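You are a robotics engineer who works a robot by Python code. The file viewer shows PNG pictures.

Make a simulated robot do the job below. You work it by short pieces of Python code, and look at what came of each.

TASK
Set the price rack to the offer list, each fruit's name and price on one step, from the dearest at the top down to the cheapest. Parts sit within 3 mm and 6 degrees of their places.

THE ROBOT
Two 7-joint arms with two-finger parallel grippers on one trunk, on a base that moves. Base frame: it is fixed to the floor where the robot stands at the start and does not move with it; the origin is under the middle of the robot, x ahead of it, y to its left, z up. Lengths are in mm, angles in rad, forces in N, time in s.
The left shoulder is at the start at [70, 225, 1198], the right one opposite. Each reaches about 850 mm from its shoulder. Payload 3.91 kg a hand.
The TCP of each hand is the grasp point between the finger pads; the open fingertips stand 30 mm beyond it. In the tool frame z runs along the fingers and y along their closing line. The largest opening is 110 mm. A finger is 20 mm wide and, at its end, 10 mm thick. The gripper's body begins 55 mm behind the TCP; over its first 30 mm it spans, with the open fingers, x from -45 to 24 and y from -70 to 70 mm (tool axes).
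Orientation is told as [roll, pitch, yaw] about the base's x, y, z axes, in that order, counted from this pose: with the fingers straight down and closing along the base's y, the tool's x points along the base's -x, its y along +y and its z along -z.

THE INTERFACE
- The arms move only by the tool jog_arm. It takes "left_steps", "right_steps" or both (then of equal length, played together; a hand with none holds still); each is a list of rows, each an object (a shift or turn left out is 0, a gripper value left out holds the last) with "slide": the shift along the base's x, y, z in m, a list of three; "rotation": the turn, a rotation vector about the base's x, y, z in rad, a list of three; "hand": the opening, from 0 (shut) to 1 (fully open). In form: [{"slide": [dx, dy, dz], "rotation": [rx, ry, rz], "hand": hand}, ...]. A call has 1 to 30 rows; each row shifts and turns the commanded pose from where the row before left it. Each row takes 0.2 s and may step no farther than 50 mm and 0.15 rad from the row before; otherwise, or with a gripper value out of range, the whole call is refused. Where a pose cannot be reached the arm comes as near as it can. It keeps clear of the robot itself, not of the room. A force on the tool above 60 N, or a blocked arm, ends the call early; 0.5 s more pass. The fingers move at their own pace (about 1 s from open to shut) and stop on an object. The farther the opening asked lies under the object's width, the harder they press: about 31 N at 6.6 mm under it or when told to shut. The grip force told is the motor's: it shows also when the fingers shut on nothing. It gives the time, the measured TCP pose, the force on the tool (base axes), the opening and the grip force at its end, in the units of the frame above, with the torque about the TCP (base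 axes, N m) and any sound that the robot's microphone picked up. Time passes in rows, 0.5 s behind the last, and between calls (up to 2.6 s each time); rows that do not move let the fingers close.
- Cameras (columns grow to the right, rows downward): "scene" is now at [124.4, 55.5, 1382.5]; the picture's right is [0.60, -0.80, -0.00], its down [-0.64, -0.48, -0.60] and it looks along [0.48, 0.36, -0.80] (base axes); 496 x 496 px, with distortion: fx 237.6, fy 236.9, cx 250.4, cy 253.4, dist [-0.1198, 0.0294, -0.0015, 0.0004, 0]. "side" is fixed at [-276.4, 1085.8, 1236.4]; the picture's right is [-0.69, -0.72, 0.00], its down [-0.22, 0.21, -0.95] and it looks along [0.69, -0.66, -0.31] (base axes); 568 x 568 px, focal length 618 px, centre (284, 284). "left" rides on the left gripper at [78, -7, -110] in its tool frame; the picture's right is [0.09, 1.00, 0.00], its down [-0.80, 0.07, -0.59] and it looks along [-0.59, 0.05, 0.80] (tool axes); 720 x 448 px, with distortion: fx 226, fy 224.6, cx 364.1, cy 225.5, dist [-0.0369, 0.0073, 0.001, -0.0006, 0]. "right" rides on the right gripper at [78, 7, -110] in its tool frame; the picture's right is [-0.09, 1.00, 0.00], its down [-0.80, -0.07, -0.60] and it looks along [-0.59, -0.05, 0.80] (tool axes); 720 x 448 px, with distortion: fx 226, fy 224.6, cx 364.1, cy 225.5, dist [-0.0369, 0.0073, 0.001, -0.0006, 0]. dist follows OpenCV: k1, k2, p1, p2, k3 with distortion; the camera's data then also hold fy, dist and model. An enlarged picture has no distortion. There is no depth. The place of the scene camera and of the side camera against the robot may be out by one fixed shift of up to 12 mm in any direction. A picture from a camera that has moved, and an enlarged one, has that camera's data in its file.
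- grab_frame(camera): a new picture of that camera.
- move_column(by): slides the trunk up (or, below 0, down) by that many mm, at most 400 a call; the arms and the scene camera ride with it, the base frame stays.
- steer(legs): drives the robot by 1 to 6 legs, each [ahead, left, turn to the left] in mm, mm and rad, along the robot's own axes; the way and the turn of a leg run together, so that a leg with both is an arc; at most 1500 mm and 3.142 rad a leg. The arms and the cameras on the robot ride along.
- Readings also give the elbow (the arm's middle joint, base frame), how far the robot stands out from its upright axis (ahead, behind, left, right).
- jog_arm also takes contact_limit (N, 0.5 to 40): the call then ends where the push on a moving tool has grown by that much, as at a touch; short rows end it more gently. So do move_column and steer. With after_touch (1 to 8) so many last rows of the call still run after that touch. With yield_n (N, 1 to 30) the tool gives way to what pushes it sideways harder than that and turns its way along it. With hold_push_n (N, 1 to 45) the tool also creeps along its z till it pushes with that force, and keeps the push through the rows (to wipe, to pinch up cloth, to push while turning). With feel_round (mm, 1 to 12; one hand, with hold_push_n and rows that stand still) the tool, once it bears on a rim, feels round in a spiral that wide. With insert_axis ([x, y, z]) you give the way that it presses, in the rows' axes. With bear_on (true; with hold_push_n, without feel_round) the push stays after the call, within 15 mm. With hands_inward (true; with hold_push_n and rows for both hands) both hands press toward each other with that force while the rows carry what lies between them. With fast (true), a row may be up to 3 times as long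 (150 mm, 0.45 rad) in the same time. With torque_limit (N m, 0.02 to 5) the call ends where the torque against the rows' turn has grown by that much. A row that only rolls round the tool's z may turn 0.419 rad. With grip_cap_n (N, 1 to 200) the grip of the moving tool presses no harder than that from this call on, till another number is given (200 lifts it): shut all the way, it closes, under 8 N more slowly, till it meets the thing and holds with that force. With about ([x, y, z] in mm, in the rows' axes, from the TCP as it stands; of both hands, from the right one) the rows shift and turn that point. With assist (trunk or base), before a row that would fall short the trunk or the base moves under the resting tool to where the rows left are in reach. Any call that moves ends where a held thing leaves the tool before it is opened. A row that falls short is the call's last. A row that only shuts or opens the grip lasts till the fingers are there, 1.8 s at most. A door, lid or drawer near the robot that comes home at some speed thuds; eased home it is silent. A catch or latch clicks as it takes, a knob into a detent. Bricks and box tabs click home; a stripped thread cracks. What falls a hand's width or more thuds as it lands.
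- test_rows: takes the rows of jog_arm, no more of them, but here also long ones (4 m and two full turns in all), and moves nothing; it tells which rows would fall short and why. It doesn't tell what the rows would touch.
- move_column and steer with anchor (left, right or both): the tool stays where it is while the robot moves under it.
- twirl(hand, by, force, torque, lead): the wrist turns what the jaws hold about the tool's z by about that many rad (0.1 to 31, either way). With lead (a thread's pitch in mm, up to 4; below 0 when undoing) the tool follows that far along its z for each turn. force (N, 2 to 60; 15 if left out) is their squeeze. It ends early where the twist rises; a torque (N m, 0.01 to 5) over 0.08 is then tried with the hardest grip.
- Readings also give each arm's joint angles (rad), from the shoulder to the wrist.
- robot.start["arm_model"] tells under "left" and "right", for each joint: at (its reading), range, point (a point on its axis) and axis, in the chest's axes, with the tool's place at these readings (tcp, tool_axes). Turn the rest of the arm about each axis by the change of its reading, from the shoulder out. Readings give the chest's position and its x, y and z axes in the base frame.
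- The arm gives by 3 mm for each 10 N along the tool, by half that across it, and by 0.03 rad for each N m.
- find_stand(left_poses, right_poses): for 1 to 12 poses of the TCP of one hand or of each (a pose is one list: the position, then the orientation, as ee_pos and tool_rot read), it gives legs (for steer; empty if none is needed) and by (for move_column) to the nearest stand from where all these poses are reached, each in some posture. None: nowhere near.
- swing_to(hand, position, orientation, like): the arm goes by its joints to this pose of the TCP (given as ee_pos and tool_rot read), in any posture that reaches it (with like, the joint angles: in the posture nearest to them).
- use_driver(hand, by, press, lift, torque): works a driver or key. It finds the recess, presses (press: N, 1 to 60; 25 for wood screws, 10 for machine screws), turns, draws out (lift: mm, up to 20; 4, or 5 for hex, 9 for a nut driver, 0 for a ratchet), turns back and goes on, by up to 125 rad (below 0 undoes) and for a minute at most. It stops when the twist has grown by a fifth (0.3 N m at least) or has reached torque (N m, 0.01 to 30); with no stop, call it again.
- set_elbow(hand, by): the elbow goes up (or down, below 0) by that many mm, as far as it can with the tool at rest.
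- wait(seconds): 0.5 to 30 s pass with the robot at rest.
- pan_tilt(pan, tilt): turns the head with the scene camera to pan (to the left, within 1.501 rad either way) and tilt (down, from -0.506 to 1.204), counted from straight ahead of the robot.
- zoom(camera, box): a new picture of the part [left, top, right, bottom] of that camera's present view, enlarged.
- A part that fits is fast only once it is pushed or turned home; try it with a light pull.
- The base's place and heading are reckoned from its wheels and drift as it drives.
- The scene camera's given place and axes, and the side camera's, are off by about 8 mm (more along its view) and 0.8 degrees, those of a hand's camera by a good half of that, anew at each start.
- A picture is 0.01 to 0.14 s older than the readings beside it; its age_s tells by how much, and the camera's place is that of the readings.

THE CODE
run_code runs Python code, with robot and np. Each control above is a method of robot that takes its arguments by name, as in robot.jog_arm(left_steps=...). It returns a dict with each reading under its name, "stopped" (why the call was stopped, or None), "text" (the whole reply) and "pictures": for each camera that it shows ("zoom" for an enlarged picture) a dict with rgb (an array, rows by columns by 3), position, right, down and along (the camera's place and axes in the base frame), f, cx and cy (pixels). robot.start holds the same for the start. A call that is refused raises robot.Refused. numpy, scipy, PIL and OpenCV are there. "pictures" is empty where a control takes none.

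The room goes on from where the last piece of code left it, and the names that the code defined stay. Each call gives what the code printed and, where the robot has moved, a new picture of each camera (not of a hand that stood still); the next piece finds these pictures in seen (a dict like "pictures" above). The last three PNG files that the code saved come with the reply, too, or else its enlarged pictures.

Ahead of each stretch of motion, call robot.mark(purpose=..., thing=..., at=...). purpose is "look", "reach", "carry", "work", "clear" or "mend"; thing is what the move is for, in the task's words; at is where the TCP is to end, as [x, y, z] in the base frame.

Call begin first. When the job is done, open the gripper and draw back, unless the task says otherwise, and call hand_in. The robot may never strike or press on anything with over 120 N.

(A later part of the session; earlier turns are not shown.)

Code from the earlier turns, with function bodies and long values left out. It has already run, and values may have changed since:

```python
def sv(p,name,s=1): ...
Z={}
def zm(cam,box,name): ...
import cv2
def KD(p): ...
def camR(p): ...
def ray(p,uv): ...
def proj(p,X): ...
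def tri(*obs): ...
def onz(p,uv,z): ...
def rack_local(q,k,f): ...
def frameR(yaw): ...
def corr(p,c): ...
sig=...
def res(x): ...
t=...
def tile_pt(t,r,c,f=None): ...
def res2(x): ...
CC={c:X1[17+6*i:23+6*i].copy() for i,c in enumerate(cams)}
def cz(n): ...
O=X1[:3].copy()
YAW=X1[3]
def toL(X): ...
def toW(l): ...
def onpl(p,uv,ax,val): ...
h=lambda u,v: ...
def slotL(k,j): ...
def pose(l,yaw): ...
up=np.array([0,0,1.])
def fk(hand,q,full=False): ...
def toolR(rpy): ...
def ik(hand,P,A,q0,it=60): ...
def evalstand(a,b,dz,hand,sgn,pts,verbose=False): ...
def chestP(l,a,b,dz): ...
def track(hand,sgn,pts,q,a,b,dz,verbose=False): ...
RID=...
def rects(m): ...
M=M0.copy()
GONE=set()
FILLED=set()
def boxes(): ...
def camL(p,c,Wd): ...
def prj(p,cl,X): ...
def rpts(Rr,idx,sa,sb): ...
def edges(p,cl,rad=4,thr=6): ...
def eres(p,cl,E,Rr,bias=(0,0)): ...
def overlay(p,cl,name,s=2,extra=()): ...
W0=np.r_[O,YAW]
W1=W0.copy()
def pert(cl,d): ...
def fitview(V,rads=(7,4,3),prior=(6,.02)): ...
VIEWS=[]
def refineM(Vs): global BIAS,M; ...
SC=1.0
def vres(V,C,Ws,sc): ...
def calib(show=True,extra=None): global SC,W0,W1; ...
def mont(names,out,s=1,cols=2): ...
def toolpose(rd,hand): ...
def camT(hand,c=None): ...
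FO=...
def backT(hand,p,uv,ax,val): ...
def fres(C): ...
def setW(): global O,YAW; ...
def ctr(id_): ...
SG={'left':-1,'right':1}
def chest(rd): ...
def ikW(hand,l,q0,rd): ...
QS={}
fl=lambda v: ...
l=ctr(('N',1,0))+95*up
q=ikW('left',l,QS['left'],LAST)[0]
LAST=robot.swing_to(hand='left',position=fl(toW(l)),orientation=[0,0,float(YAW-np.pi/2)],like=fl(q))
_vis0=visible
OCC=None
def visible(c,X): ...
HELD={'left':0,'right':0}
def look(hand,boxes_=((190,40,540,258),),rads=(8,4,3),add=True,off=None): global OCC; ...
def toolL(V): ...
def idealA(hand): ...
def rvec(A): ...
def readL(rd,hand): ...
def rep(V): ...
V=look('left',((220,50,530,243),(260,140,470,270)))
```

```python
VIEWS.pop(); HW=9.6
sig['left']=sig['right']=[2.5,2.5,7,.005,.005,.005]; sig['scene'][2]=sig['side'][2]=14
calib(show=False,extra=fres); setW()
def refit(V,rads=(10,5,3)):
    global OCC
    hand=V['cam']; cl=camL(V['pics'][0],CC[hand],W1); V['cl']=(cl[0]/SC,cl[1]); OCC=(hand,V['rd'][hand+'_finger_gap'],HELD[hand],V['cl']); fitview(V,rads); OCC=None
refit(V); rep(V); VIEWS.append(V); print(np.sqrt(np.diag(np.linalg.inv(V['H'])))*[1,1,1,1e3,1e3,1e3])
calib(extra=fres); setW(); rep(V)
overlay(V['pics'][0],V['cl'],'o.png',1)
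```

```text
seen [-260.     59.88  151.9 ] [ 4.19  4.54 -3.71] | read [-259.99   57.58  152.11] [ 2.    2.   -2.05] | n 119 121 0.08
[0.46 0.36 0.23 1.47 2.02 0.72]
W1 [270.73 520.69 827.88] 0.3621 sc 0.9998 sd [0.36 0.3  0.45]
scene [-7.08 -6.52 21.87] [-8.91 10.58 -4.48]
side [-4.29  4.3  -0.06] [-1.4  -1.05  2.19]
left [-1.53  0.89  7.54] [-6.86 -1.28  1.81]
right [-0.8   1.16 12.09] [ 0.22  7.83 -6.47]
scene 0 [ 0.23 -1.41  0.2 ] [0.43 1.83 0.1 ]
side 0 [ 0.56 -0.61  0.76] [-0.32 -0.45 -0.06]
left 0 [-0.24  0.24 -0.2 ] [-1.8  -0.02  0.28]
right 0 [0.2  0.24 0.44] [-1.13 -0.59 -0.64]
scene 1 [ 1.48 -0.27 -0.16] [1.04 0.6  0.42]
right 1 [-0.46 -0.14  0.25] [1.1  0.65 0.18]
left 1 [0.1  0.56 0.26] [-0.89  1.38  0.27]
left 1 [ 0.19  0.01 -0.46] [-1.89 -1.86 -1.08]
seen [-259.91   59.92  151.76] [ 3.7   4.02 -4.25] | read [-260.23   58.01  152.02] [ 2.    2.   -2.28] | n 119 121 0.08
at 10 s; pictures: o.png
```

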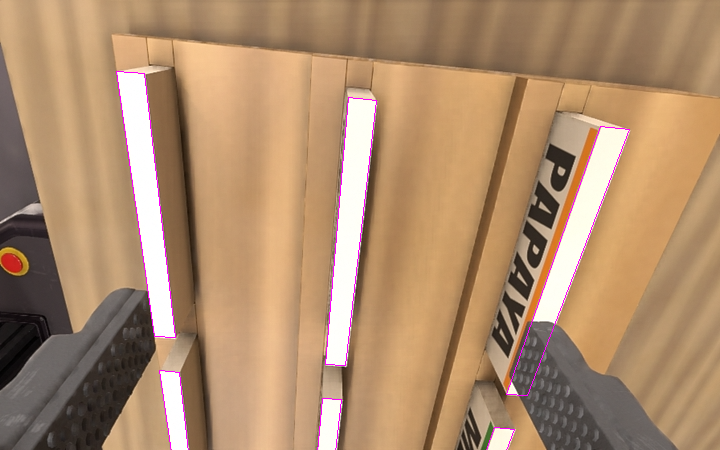

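```python
def path(pts,r=25,vmax=44,acc=16,vend=None):
    pts=[np.array(p,float) for p in pts]; D=[pts[0]]
    for i in range(1,len(pts)-1):
        a,b,c=pts[i-1:i+2]; la,lc=np.linalg.norm(a-b),np.linalg.norm(c-b)
        ri=r[i-1] if np.ndim(r) else r; ra,rc=ri if np.ndim(ri) else (ri,ri)
        p=b+(a-b)/la*min(ra,la*(.5 if i>1 else 1)); q=b+(c-b)/lc*min(rc,lc*(.5 if i<len(pts)-2 else 1))
        D+=[(1-t)**2*p+2*t*(1-t)*b+t*t*q for t in np.linspace(0,1,12)]
    D=np.array(D+[pts[-1]]); s=np.r_[0,np.cumsum(np.linalg.norm(np.diff(D,axis=0),axis=1))]
    n=1
    while True:
        v=np.minimum(vmax,acc*np.minimum(np.arange(n)+.7,np.arange(n)[::-1]+.5))
        if v.sum()>=s[-1]: break
        n+=1
    u=np.r_[0,np.cumsum(v)]/v.sum()*s[-1]
    return np.array([np.interp(u,s,D[:,k]) for k in range(3)]).T
def rows_of(Pth,rot=(0,0,0),hand=None):
    d=np.diff(Pth,axis=0)@frameR(YAW).T/1000; rv=frameR(YAW)@np.array(rot,float)/len(d)
    rows=[{'slide':fl(x),'rotation':fl(rv)} for x in d]
    if hand is not None: rows[0]['hand']=float(hand)
    return rows
def jog(hand,rows,**kw):
    global LAST
    LAST=robot.jog_arm(**{hand+'_steps':rows},**kw)
    print('  t',LAST['clock'],'stop',LAST['stopped'],'pos',toL(LAST[hand+'_ee_pos']),'F',np.array(LAST[hand+'_ft_force'])@frameR(YAW),'gap',LAST[hand+'_finger_gap'],LAST[hand+'_gripper_force'],[LAST[k] for k in LAST if 'sound' in k])
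    return LAST
GD=8
P,A=toolL(V); tgt=ctr(('N',1,0))+GD*up
rows=rows_of(path([P,tgt+45*up,tgt],vmax=28,acc=10),rot=[-.003,-.003,.004],hand=26/110); print(len(rows))
jog('left',rows); print(LAST['text'])
V=look('left',((150,0,580,267),(260,40,480,177),(260,140,470,270))); rep(V)
overlay(V['pics'][0],V['cl'],'o.png',2); zm('left',[305,165,425,240],'lf3')
```

```text
6
  t 11.3 stop None pos [-259.95   62.71   56.52] F [ 0.89 -0.76  1.2 ] gap 25.7 0.0 []
clock: 11.3
left_ee_pos: [237.3, 786.0, 884.4]
left_tool_rot: [-0.008, -0.003, -1.212]
left_ft_force: [-0.4, -1.1, 1.2]
left_torque: [0.01, -0.02, 0.0]
left_finger_gap: 25.7
left_gripper_force: 0.0
left_joint angles: [1.161, 1.208, -1.648, 1.377, -1.096, -0.052, 0.173]
left_elbow: [-11.3, 728.3, 1283.7]
right_ee_pos: [395.7, 369.6, 1338.9]
right_tool_rot: [-0.002, 0.003, 0.351]
right_ft_force: [-0.1, 0.1, 0.0]
right_torque: [0.03, -0.02, -0.02]
right_finger_gap: 109.9
right_gripper_force: 0.0
right_joint angles: [2.806, -0.04, -2.323, 1.581, -0.686, 1.223, -3.002]
right_elbow: [223.1, 71.4, 1613.6]
left joints allow a turn about the tool's z of: [3.316, -2.967]
trunk travel left (down, up): [-832.0, 108.0]
robot x, y, heading: [-13.6, 198.4, 0.35]
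stands out: [494.0, 265.0, 571.0, 286.0]
chest position: [-10.2, 200.8, 1335.4]
chest axes: [[0.939, 0.344, -0.0035], [-0.344, 0.939, -0.0023], [0.0025, 0.0034, 1.0]]
head pan, tilt: [0.002, 1.0]
seen [-260.43   63.59   56.18] [-6.96 -1.74 -3.92] | read [-259.95   62.71   56.52] [-8.   -2.99 -3.29] | n 66 70 0.09
at 11 s; pictures: scene, left, side, o.png, lf3.png
```

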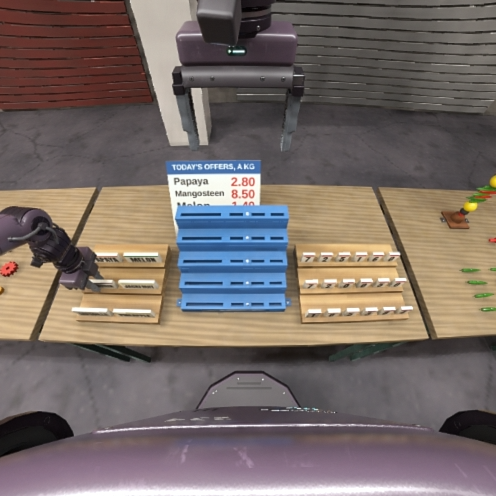

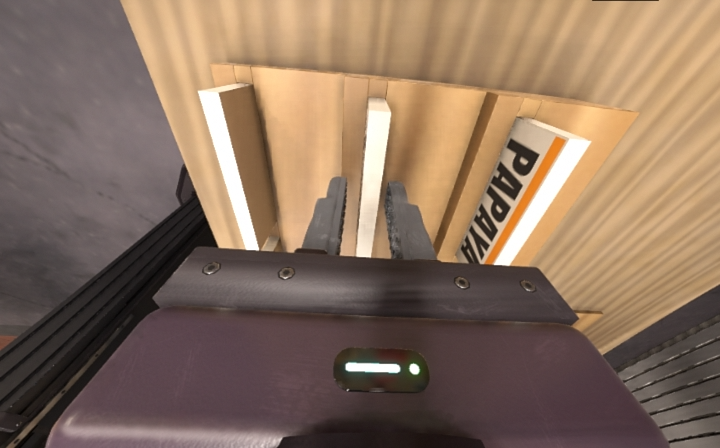

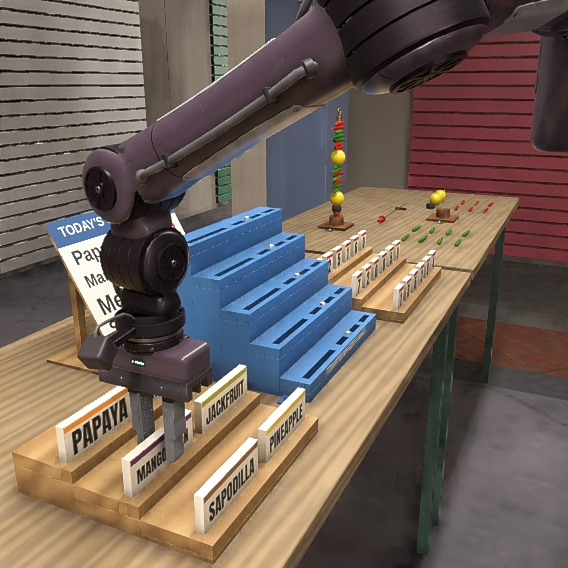

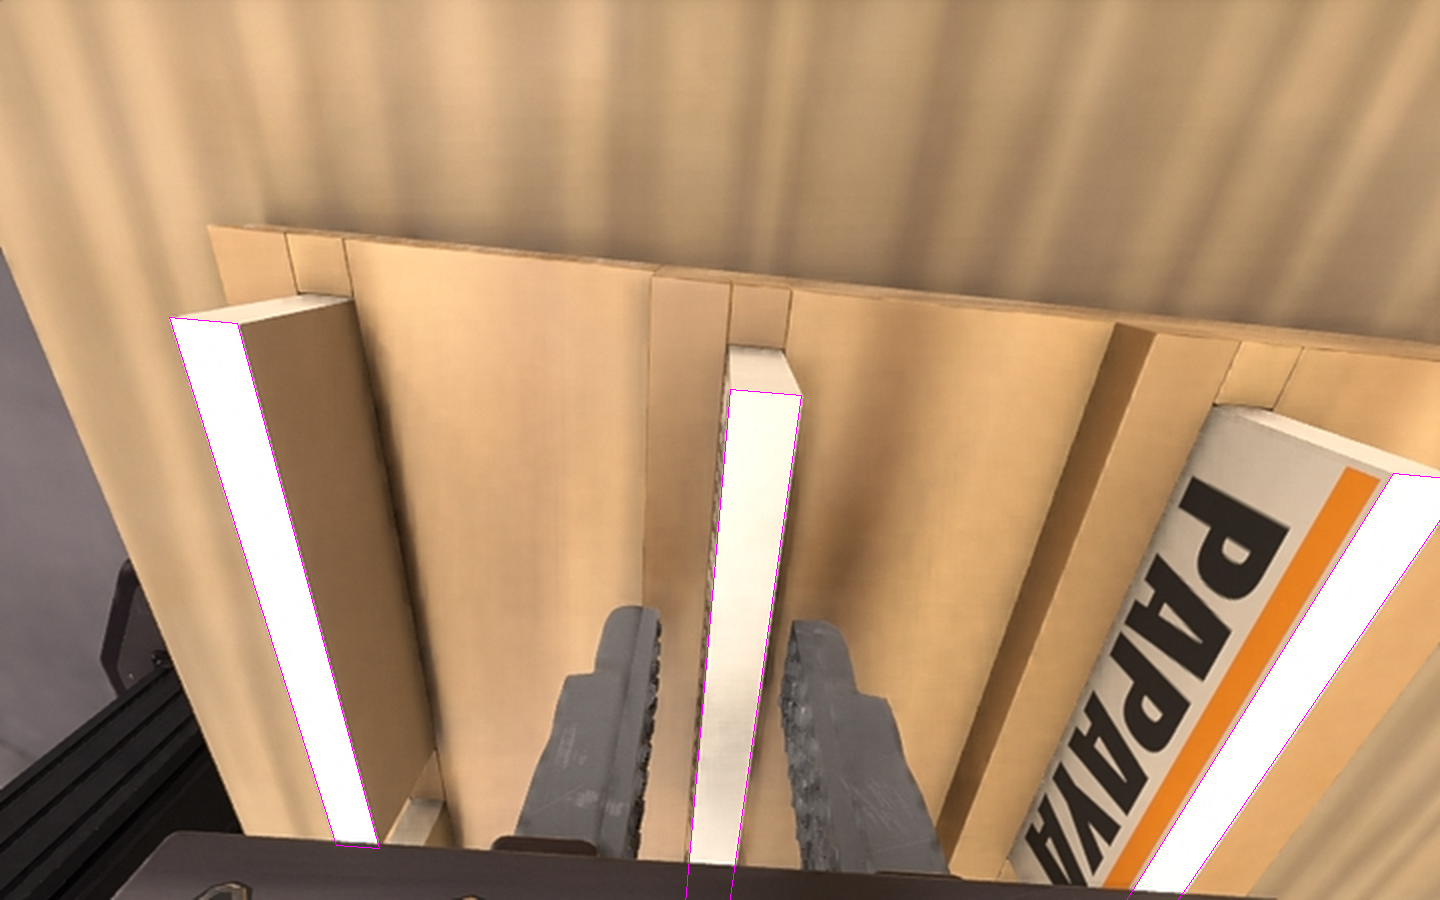

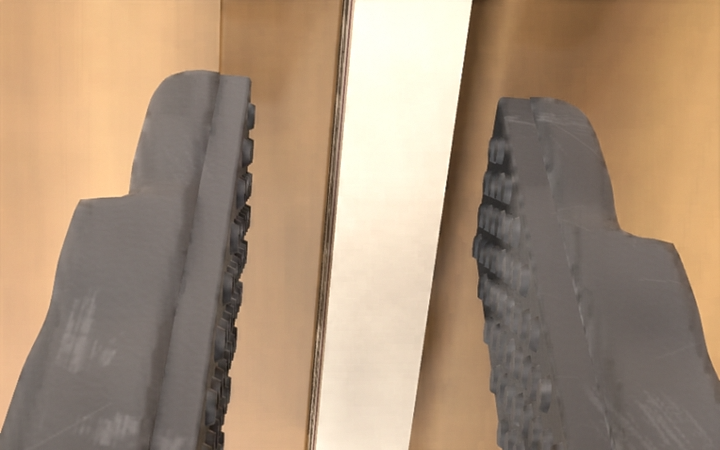

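```python
print([backT('left',Z['lf3'],uv,2,30) for uv in ((251,78),(498,97))])
FO=[(a,b,np.sign(c)*55.6,d,e,f) for a,b,c,d,e,f in FO]; HW=9.7
calib(extra=fres); setW(); rep(V)
P,A=toolL(V); e=tgt-P; e[2]=0
jog('left',rows_of(np.array([P,P+e]),rot=[.004,0,.003],hand=0)+[{'hand':0.}])
V=look('left',((150,0,580,267),(260,40,480,177),(260,140,470,270)),add=False); rep(V); VG=V
robot.mark(purpose='carry',thing='Mangosteen name tile',at=fl(toW(ctr(('S',4,0))+(42+GD)*up)))
if np.linalg.norm(LAST['left_ft_force'])<8 and 5<LAST['left_finger_gap']<12:
    jog('left',rows_of(path([P,P+60*up],acc=8)))
    GONE.add(('N',1,0)); HELD['left']=110
    V=look('left',((150,0,580,267),(260,40,480,177),(260,140,470,270))); rep(V)
    zm('side',[100,380,220,500],'d21'); zm('left',[315,70,435,145],'lt1')
    sv(Z['d21'],'a.png',2); sv(Z['lt1'],'b.png'); overlay(V['pics'][0],V['cl'],'o.png',1)
```

```text
[array([  9.56, -13.55,  30.  ]), array([ 9.66, 13.41, 30.  ])]
W1 [269.91 520.68 828.88] 0.3625 sc 1.0006 sd [0.33 0.27 0.38]
scene [-7.27 -6.63 20.21] [-8.91 10.46 -4.68]
side [-3.85  3.59 -1.65] [-1.4  -1.1   2.17]
left [-1.51  1.2   5.82] [-6.67 -1.19  2.01]
right [-0.84  1.4  10.43] [ 0.2   7.99 -6.65]
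scene 0 [ 0.44 -1.39  0.17] [0.43 1.82 0.26]
side 0 [ 0.55 -0.52  0.61] [-0.32 -0.45 -0.07]
left 0 [-0.03  0.25  0.  ] [-1.92  0.22  0.1 ]
right 0 [-0.05  0.29  0.56] [-1.1  -0.58 -0.47]
scene 1 [ 1.31 -0.21 -0.21] [1.04 0.6  0.21]
right 1 [-0.36 -0.23  0.26] [ 1.12  0.66 -0.03]
left 1 [0.62 0.78 0.35] [-1.09  1.56 -0.3 ]
left 1 [-0.02  0.84 -0.09] [-1.72 -1.66 -1.64]
left 1 [-0.3  -0.64 -0.6 ] [-2.61 -0.26  1.21]
seen [-259.63   63.62   54.63] [-7.14 -1.95 -3.81] | read [-259.64   63.6    55.52] [-8.01 -2.99 -3.74] | n 66 70 0.09
  t 11.9 stop None pos [-259.05   64.02   56.72] F [-0.58 -1.81  0.3 ] gap 9.2 31.0 []
seen [-259.63   64.73   55.37] [ 7.12 -2.65  4.96] | read [-259.05   64.02   56.72] [-0.99 -5.    5.27] | n 55 59 0.15
  t 13.6 stop None pos [-259.94   65.33  117.72] F [ 0.19  0.78 -0.3 ] gap 9.1 30.5 []
seen [-258.55   66.51  115.23] [6.06 1.95 3.38] | read [-259.94   65.33  117.72] [ 1.01 -5.    5.27] | n 78 85 0.19
at 14 s; pictures: scene, left, side, a.png, b.png, o.png
```

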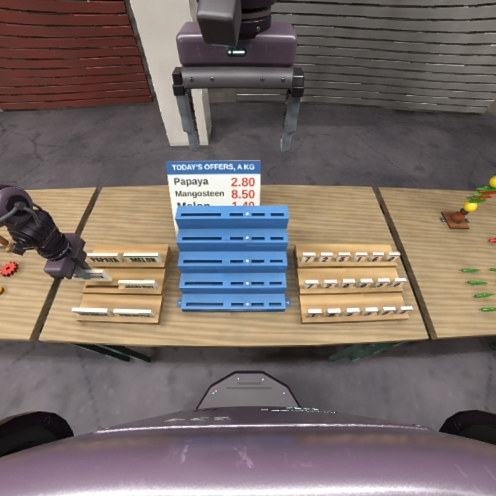

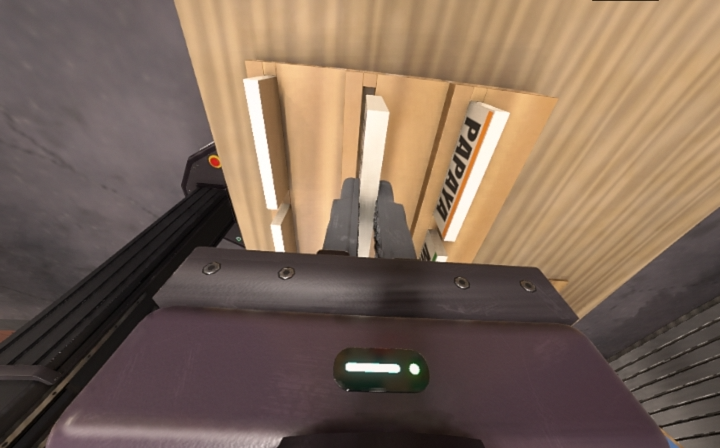

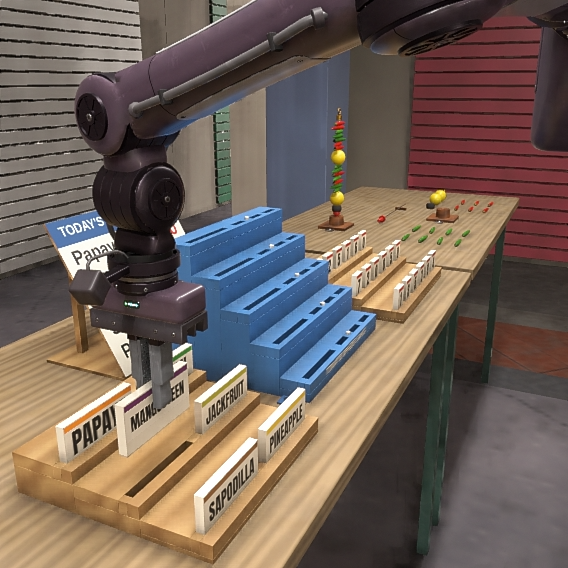

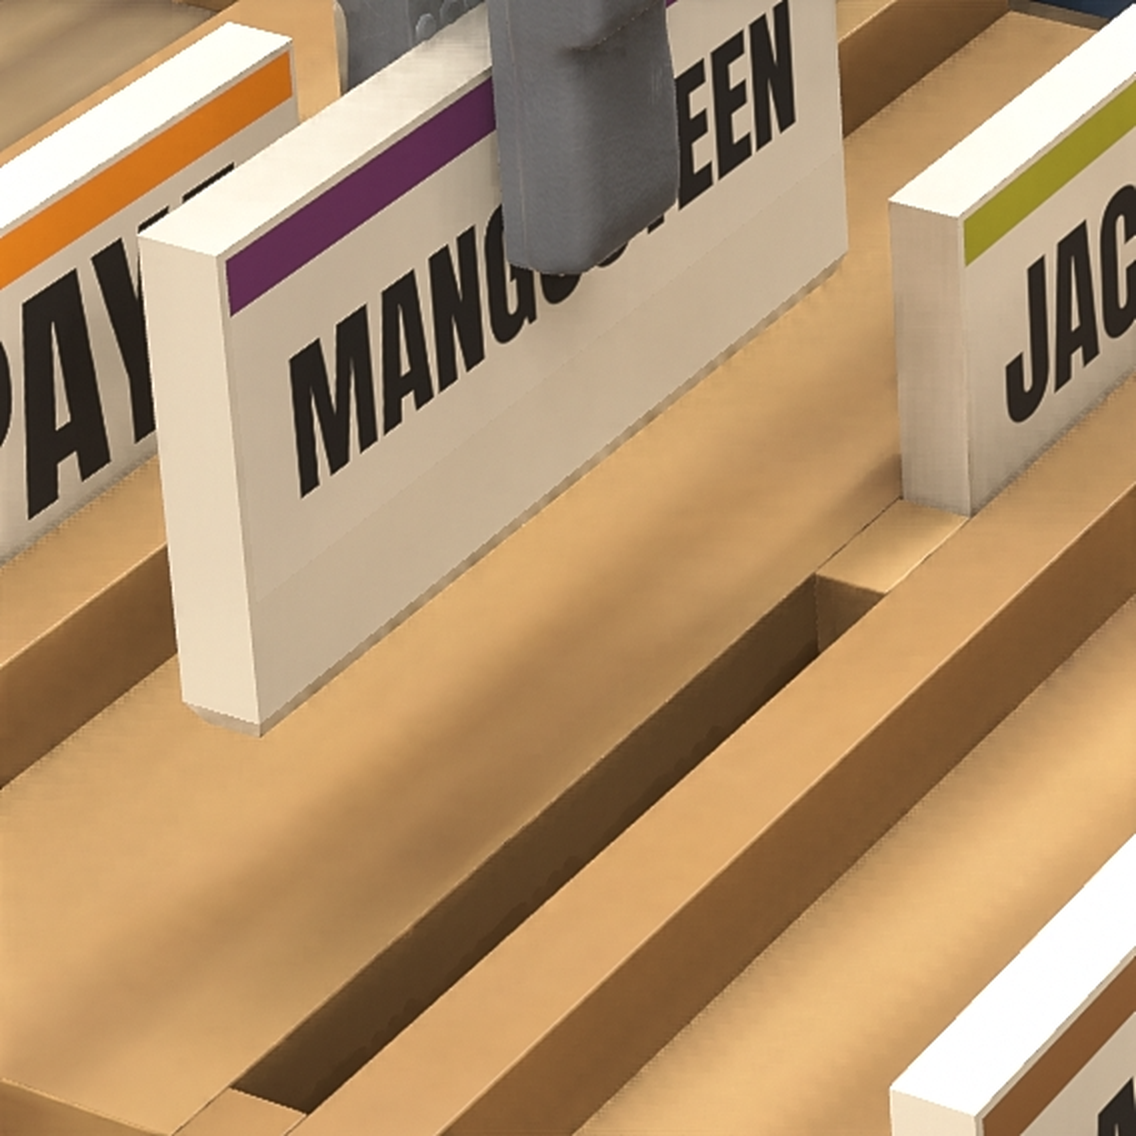

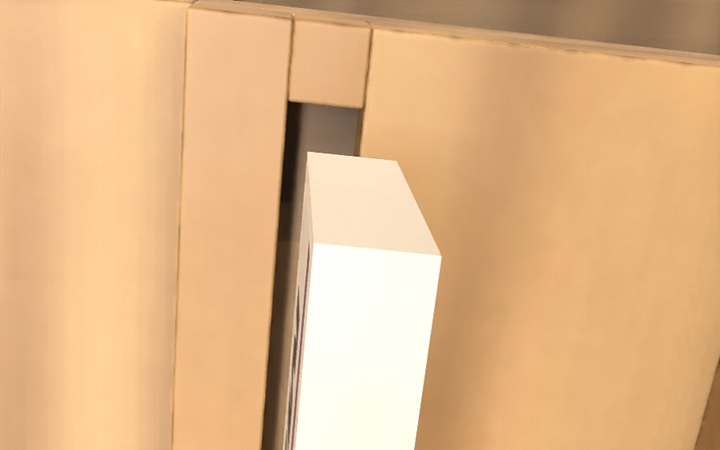

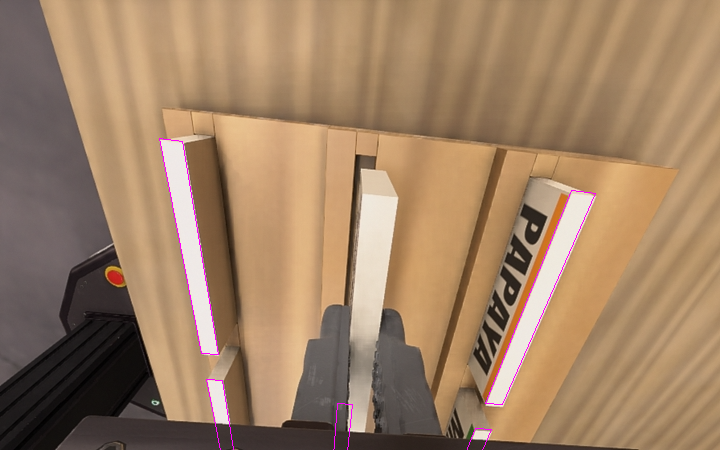

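```python
VIEWS.pop()
print([backT('left',Z['lt1'],uv,2,z) for uv,z in (((307,152),62.5),((397,161),62.5),((313,243),6.5),((441,256),6.5))])
P=readL(LAST,'left')[0]; s_=ctr(('S',4,0)); hov=s_+(GD+58+12)*up
rows=rows_of(path([P,[-235,80,230],[-60,175,290],hov+25*up,hov],r=[70,70,(50,25)]))
t=robot.test_rows(left_steps=rows)['text']; print(len(rows),t)
if t.startswith('every'):
    jog('left',rows); print(LAST['left_joint angles'])
    V=look('left',((200,60,440,260),(280,70,440,170),(230,140,420,258))); rep(V); print(hov)
    overlay(V['pics'][0],V['cl'],'o.png',2); zm('left',[380,120,620,270],'a')
```

```text
[array([54.98, -4.89, 62.5 ]), array([54.98,  5.34, 62.5 ]), array([55.02, -4.92,  6.5 ]), array([54.98,  5.19,  6.5 ])]
Traceback (most recent call last):
  File "code27", line 5, in <module>
    rows=rows_of(path([P,[-235,80,230],[-60,175,290],hov+25*up,hov],r=[70,70,(50,25)]))
                 ~~~~^^^^^^^^^^^^^^^^^^^^^^^^^^^^^^^^^^^^^^^^^^^^^^^^^^^^^^^^^^^^^^^^^
  File "code25", line 6, in path
    ri=r[i-1] if np.ndim(r) else r; ra,rc=ri if np.ndim(ri) else (ri,ri)
                 ~~~~~~~^^^
ValueError: setting an array element with a sequence. The requested array has an inhomogeneous shape after 1 dimensions. The detected shape was (3,) + inhomogeneous part.
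at 14 s; pictures: none, as the robot has not moved
```

```python
def path(pts,r=25,vmax=44,acc=16):
    pts=[np.array(p,float) for p in pts]; D=[pts[0]]
    for i in range(1,len(pts)-1):
        a,b,c=pts[i-1:i+2]; la,lc=np.linalg.norm(a-b),np.linalg.norm(c-b)
        ri=r[i-1] if isinstance(r,list) else r; ra,rc=ri if isinstance(ri,tuple) else (ri,ri)
        p=b+(a-b)/la*min(ra,la*(.5 if i>1 else 1)); q=b+(c-b)/lc*min(rc,lc*(.5 if i<len(pts)-2 else 1))
        D+=[(1-t)**2*p+2*t*(1-t)*b+t*t*q for t in np.linspace(0,1,12)]
    D=np.array(D+[pts[-1]]); s=np.r_[0,np.cumsum(np.linalg.norm(np.diff(D,axis=0),axis=1))]
    n=1
    while True:
        v=np.minimum(vmax,acc*np.minimum(np.arange(n)+.7,np.arange(n)[::-1]+.5))
        if v.sum()>=s[-1]: break
        n+=1
    u=np.r_[0,np.cumsum(v)]/v.sum()*s[-1]
    return np.array([np.interp(u,s,D[:,k]) for k in range(3)]).T
rows=rows_of(path([P,[-235,80,230],[-60,175,290],hov+25*up,hov],r=[70,70,(50,25)]))
t=robot.test_rows(left_steps=rows)['text']; print(len(rows),t)
if t.startswith('every'):
    jog('left',rows); print(LAST['left_joint angles'])
    V=look('left',((200,60,440,260),(280,70,440,170),(230,140,420,258))); rep(V); print(hov)
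    overlay(V['pics'][0],V['cl'],'o.png',2); zm('left',[380,120,620,270],'a')
```

```text
13 every row is in reach
  t 16.7 stop None pos [ 70.64 205.18 255.92] F [ 0.34  0.62 -1.  ] gap 9.1 31.1 []
[1.878, 0.335, -2.07, 1.265, -1.272, 0.393, 0.935]
seen [ 70.42 204.85 255.89] [ 1.1  -2.75  4.93] | read [ 70.64 205.18 255.92] [ 1.02 -6.    5.28] | n 328 328 0.07
[ 69.66 205.03 258.39]
at 17 s; pictures: scene, left, side, o.png, a.png
```

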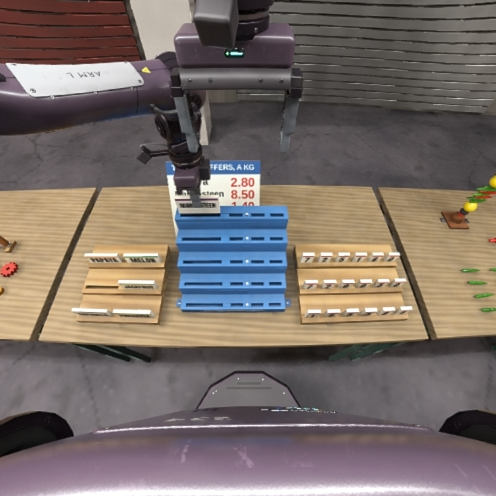

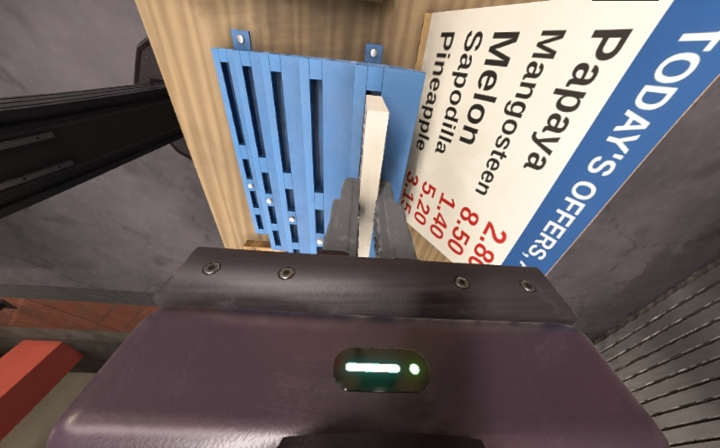

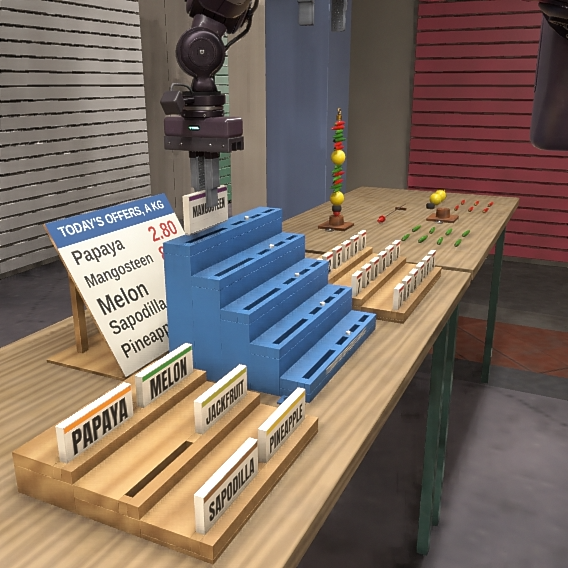

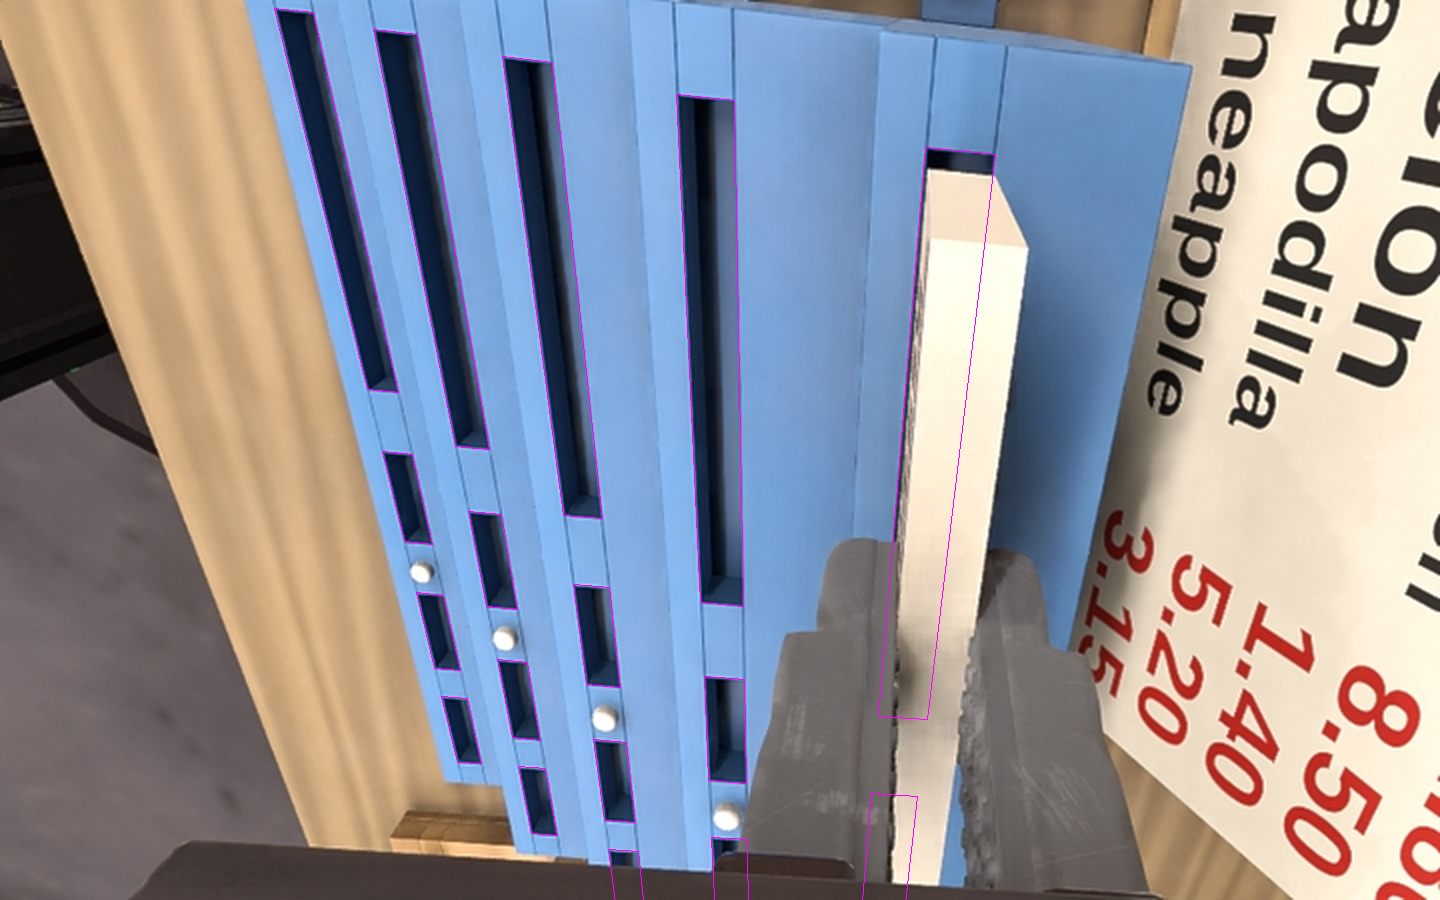

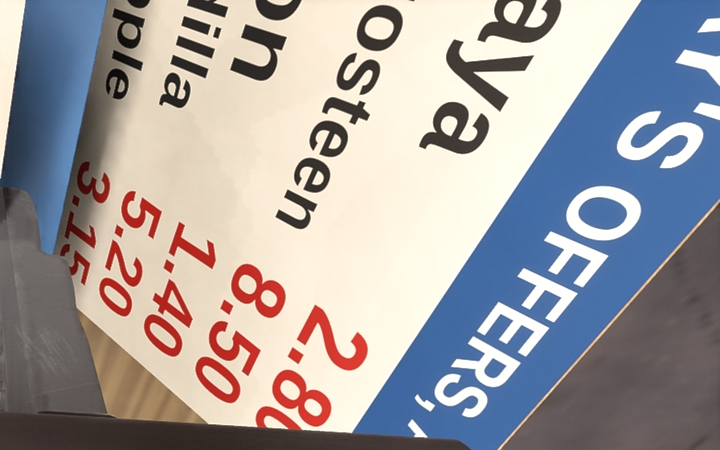

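```python
def insert(hand,V,slot,inh,limit=6):
    P,A=toolL(V); foot=P+A@(np.array(inh)+[0,0,58]); s_=ctr(slot); e=s_-foot
    print('  foot error',-e)
    if np.abs(e[:2]).max()>4: raise RuntimeError('far off')
    yawe=rvec(A@idealA(hand).T)[2]; drop=-e[2]+16+.3
    rows=rows_of(np.array([[0,0,0],[e[0]*.7,e[1]*.7,-2.5],[e[0],e[1],-6]]),rot=[0,0,-yawe*.7])
    n=int(np.ceil((drop-6)/4.8)); rows+=rows_of(np.outer(np.linspace(0,6-drop,n+1),up))
    jog(hand,rows,contact_limit=limit)
INH=[0,.15,6.3]
insert('left',V,('S',4,0),INH); print(LAST['text'][:400])
V=look('left',((200,60,440,260),(280,70,440,170),(230,140,420,258)),add=False); rep(V); print(ctr(('S',4,0))+48.3*up)
zm('side',[155,170,275,290],'a')
```

```text
foot error [ 0.93  0.04 11.2 ]
  t 18.4 stop None pos [ 70.48 206.74 229.22] F [ 0.37 -3.24 -0.7 ] gap 9.1 30.7 []
clock: 18.4
left_ee_pos: [488.2, 528.1, 1058.1]
left_tool_rot: [-0.007, -0.002, -1.208]
left_ft_force: [-2.9, -1.5, -0.7]
left_torque: [-0.05, 0.16, 0.1]
left_finger_gap: 9.1
left_gripper_force: 30.7
left_joint angles: [1.838, 0.319, -2.108, 1.244, -1.218, 0.386, 0.937]
left_elbow: [215.8, 603.0, 1405.3]
right_ee_pos: [395.5, 369.0, 1339.1]
right_tool_rot: [-0.002, 0.003, 0.351]
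right_ft_force: [0
seen [ 69.53 205.65 229.41] [-4.23 -1.25 -0.74] | read [ 70.48 206.74 229.22] [-7.   -2.    0.27] | n 288 288 0.07
[ 69.66 205.03 228.69]
at 18 s; pictures: scene, left, side, a.png
```

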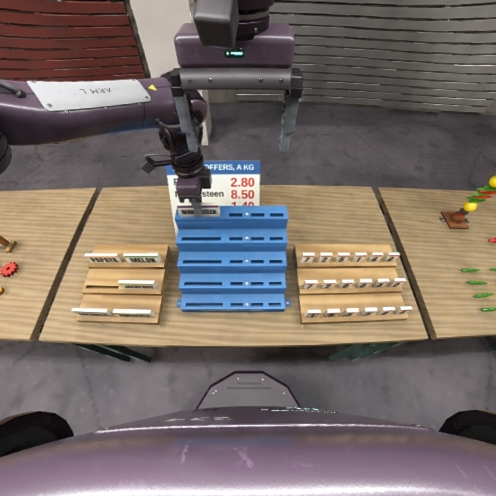

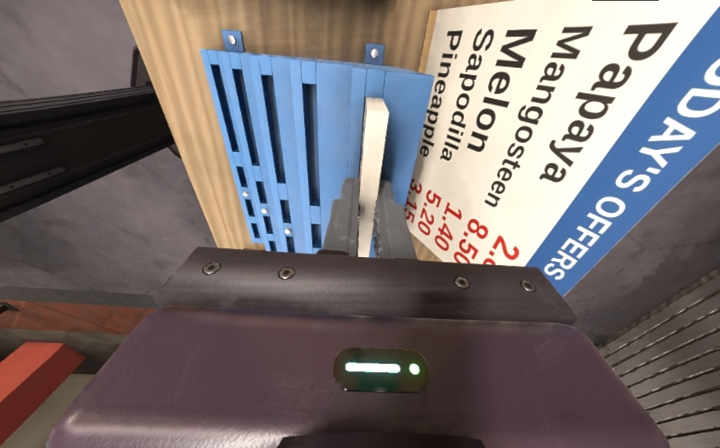

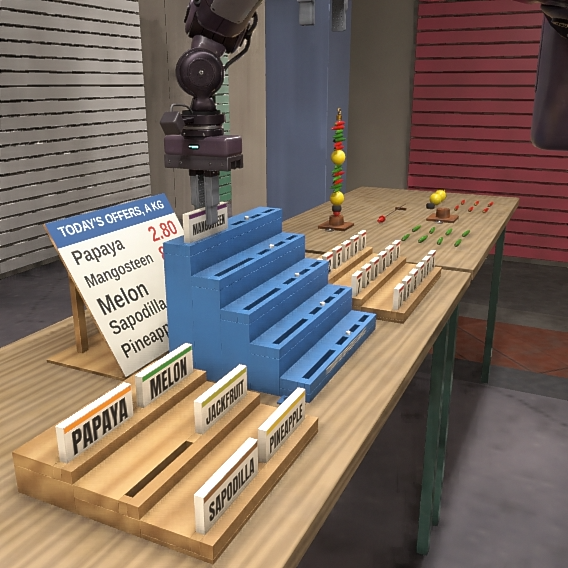

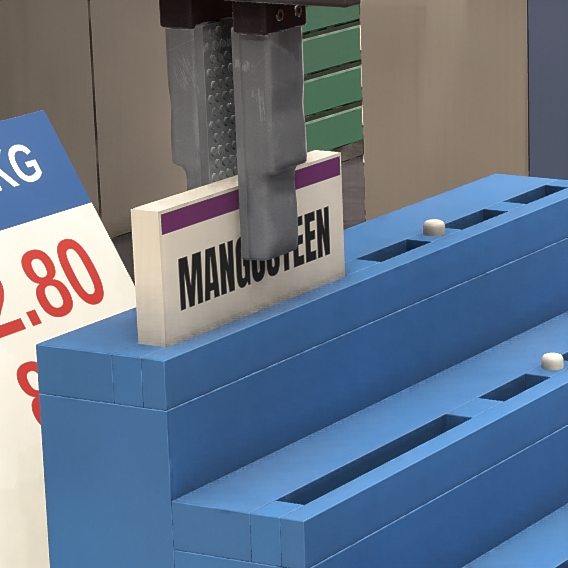

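```python
calib(show=False,extra=fres); setW()
OPEN=24/110; GD=7
nx=ctr(('N',0,0)); P=toolL(V)[0]
robot.mark(purpose='clear',thing='Mangosteen name tile',at=fl(toW(P)))
jog('left',[{'hand':OPEN}]); HELD['left']=0; FILLED.add(('S',4,0))
robot.mark(purpose='reach',thing='Sapodilla name tile',at=fl(toW(nx+50*up)))
rows=rows_of(path([P,P+70*up,[-130,100,265],nx+110*up,nx+50*up],r=[(38,50),70,50]))
jog('left',rows)
l=ctr(('D',0,1))+120*up
q=ikW('right',l,QS['right'],LAST)[0]
robot.mark(purpose='reach',thing='digit tile 8',at=fl(toW(ctr(('D',0,1))+GD*up)))
LAST=robot.swing_to(hand='right',position=fl(toW(l)),orientation=[0,0,float(YAW+np.pi/2)],like=fl(q)); print(LAST['stopped'],LAST['right_joint angles'])
VL=look('left',((190,30,580,272),(280,60,480,184))); rep(VL); print(nx)
V=look('right',((170,40,480,233),(220,130,430,260)),rads=(10,5,3)); rep(V); print(l)
overlay(V['pics'][0],V['cl'],'o.png',2); zm('side',[155,170,275,290],'a')
```

```text
t 19.6 stop None pos [ 68.94 206.8  228.74] F [-0.29  0.64  0.2 ] gap 23.8 0.1 []
  t 23.0 stop None pos [-261.36  -21.87   83.94] F [-0.24 -1.19  0.4 ] gap 23.8 0.1 []
None [1.546, 1.066, -1.876, 2.15, -1.297, -0.185, 1.049]
seen [-261.09  -20.2    82.75] [-0.07 -5.6  -0.69] | read [-261.02  -22.11   83.64] [ 2.   -4.    0.46] | n 40 40 0.05
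[-259.88  -20.1    33.95]
seen [438.99 -19.72 153.98] [ 0.17  0.05 -1.84] | read [440.3  -21.03 155.34] [-2.    4.   -2.13] | n 131 142 0.19
[440.2  -20.15 153.99]
at 29 s; pictures: scene, right, left, side, o.png, a.png
```

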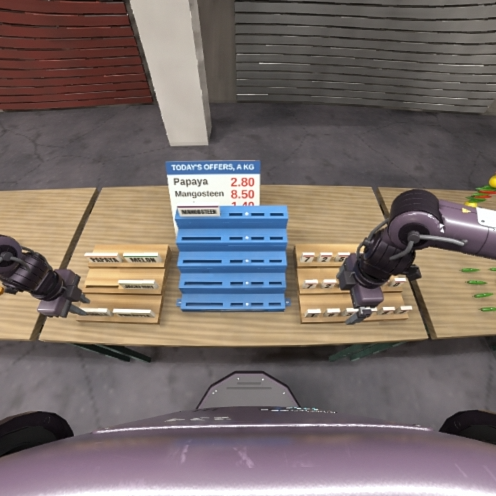

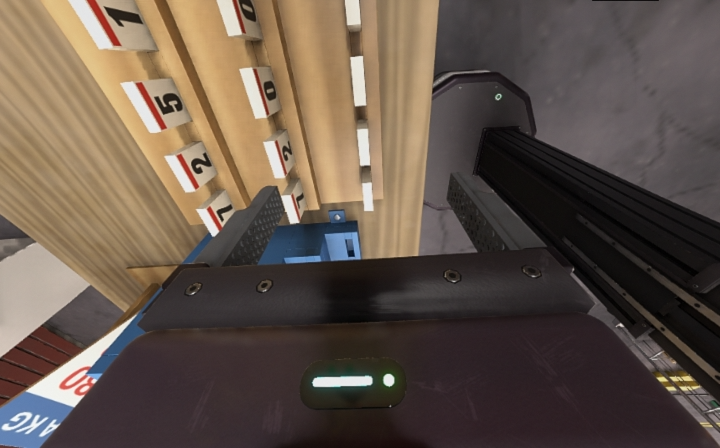

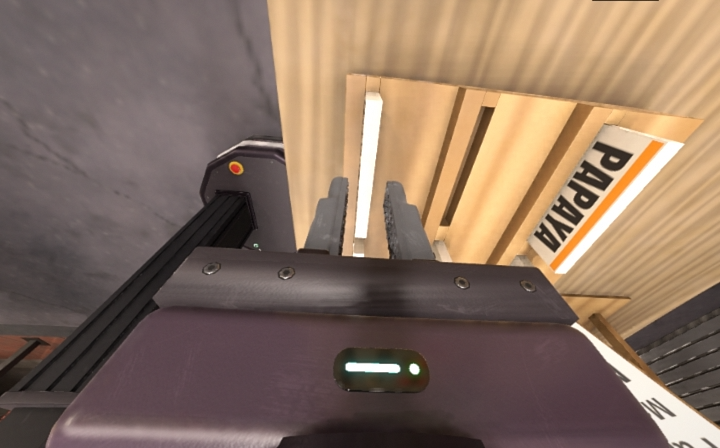

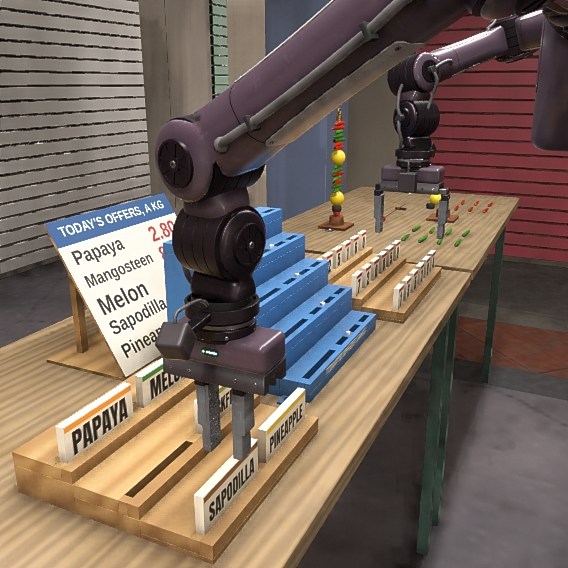

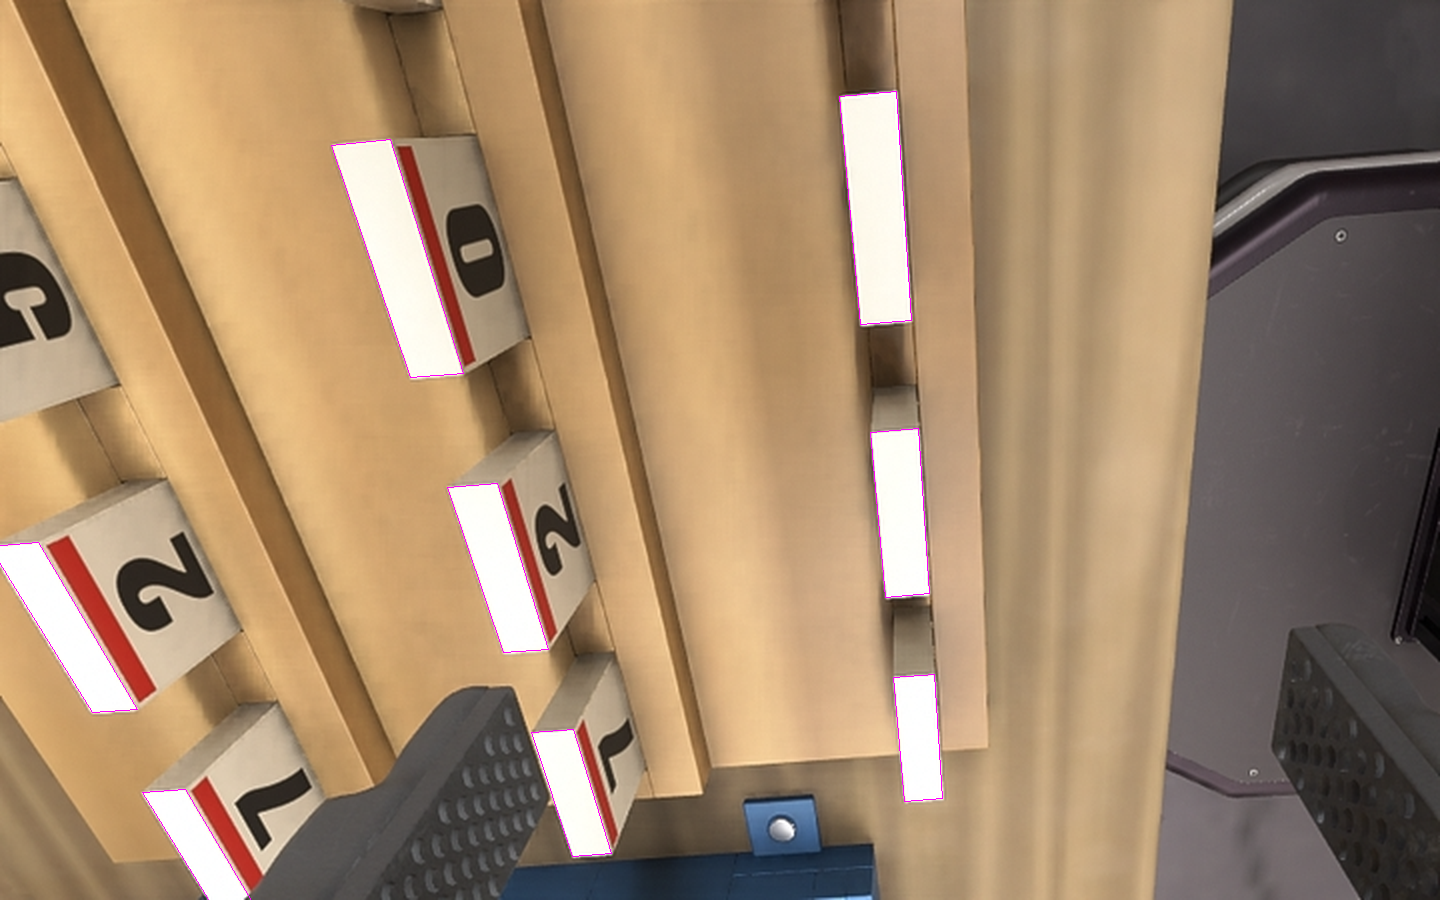

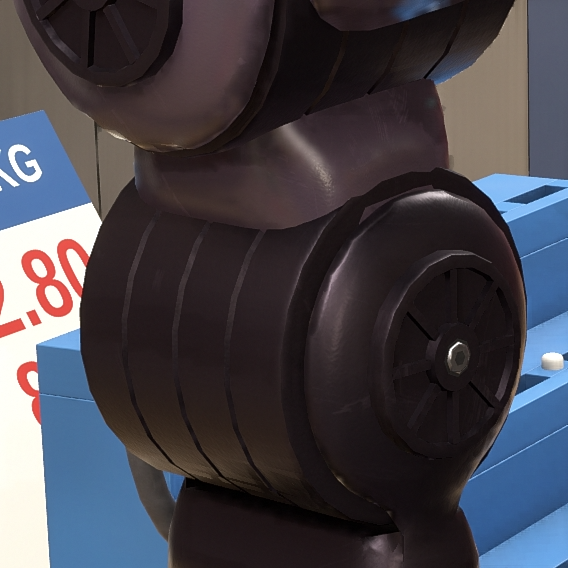

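```python
def fused(V,floor=.25):
    hand=V['cam']; e=vres(V,CC,[W0,W1],SC)
    Hp=np.diag([1/.9**2]*3+[1/.0025**2]*3); Hv=V['H']*floor
    d=np.linalg.solve(Hv+Hp,Hp@e); U=dict(V); U['cl']=pert(V['cl'],d); return U
calib(show=False,extra=fres); setW()
P,A=toolL(fused(V)); tgt=ctr(('D',0,1))+GD*up
jog('right',rows_of(path([P,tgt+45*up,tgt],vmax=32,acc=12),hand=OPEN))
BR=((110,0,560,280),(260,60,470,190),(270,140,460,258))
V=look('right',BR); rep(V); rep(fused(V)); print(tgt)
overlay(V['pics'][0],V['cl'],'o.png',1); zm('right',[305,150,425,225],'rf3')
```

```text
t 30.1 stop None pos [440.36 -20.99  39.63] F [-0.04 -0.09  0.7 ] gap 24.3 0.0 []
seen [439.62 -19.49  40.93] [-2.5  1.8 -0.1] | read [440.36 -20.99  39.63] [-2.   -2.   -0.74] | n 74 79 0.29
seen [439.52 -19.48  40.62] [-2.13 -2.22 -0.3 ] | read [440.36 -20.99  39.63] [-2.   -2.   -0.74] | n 74 79 0.29
[440.2  -20.15  40.99]
at 30 s; pictures: scene, right, side, o.png, rf3.png
```

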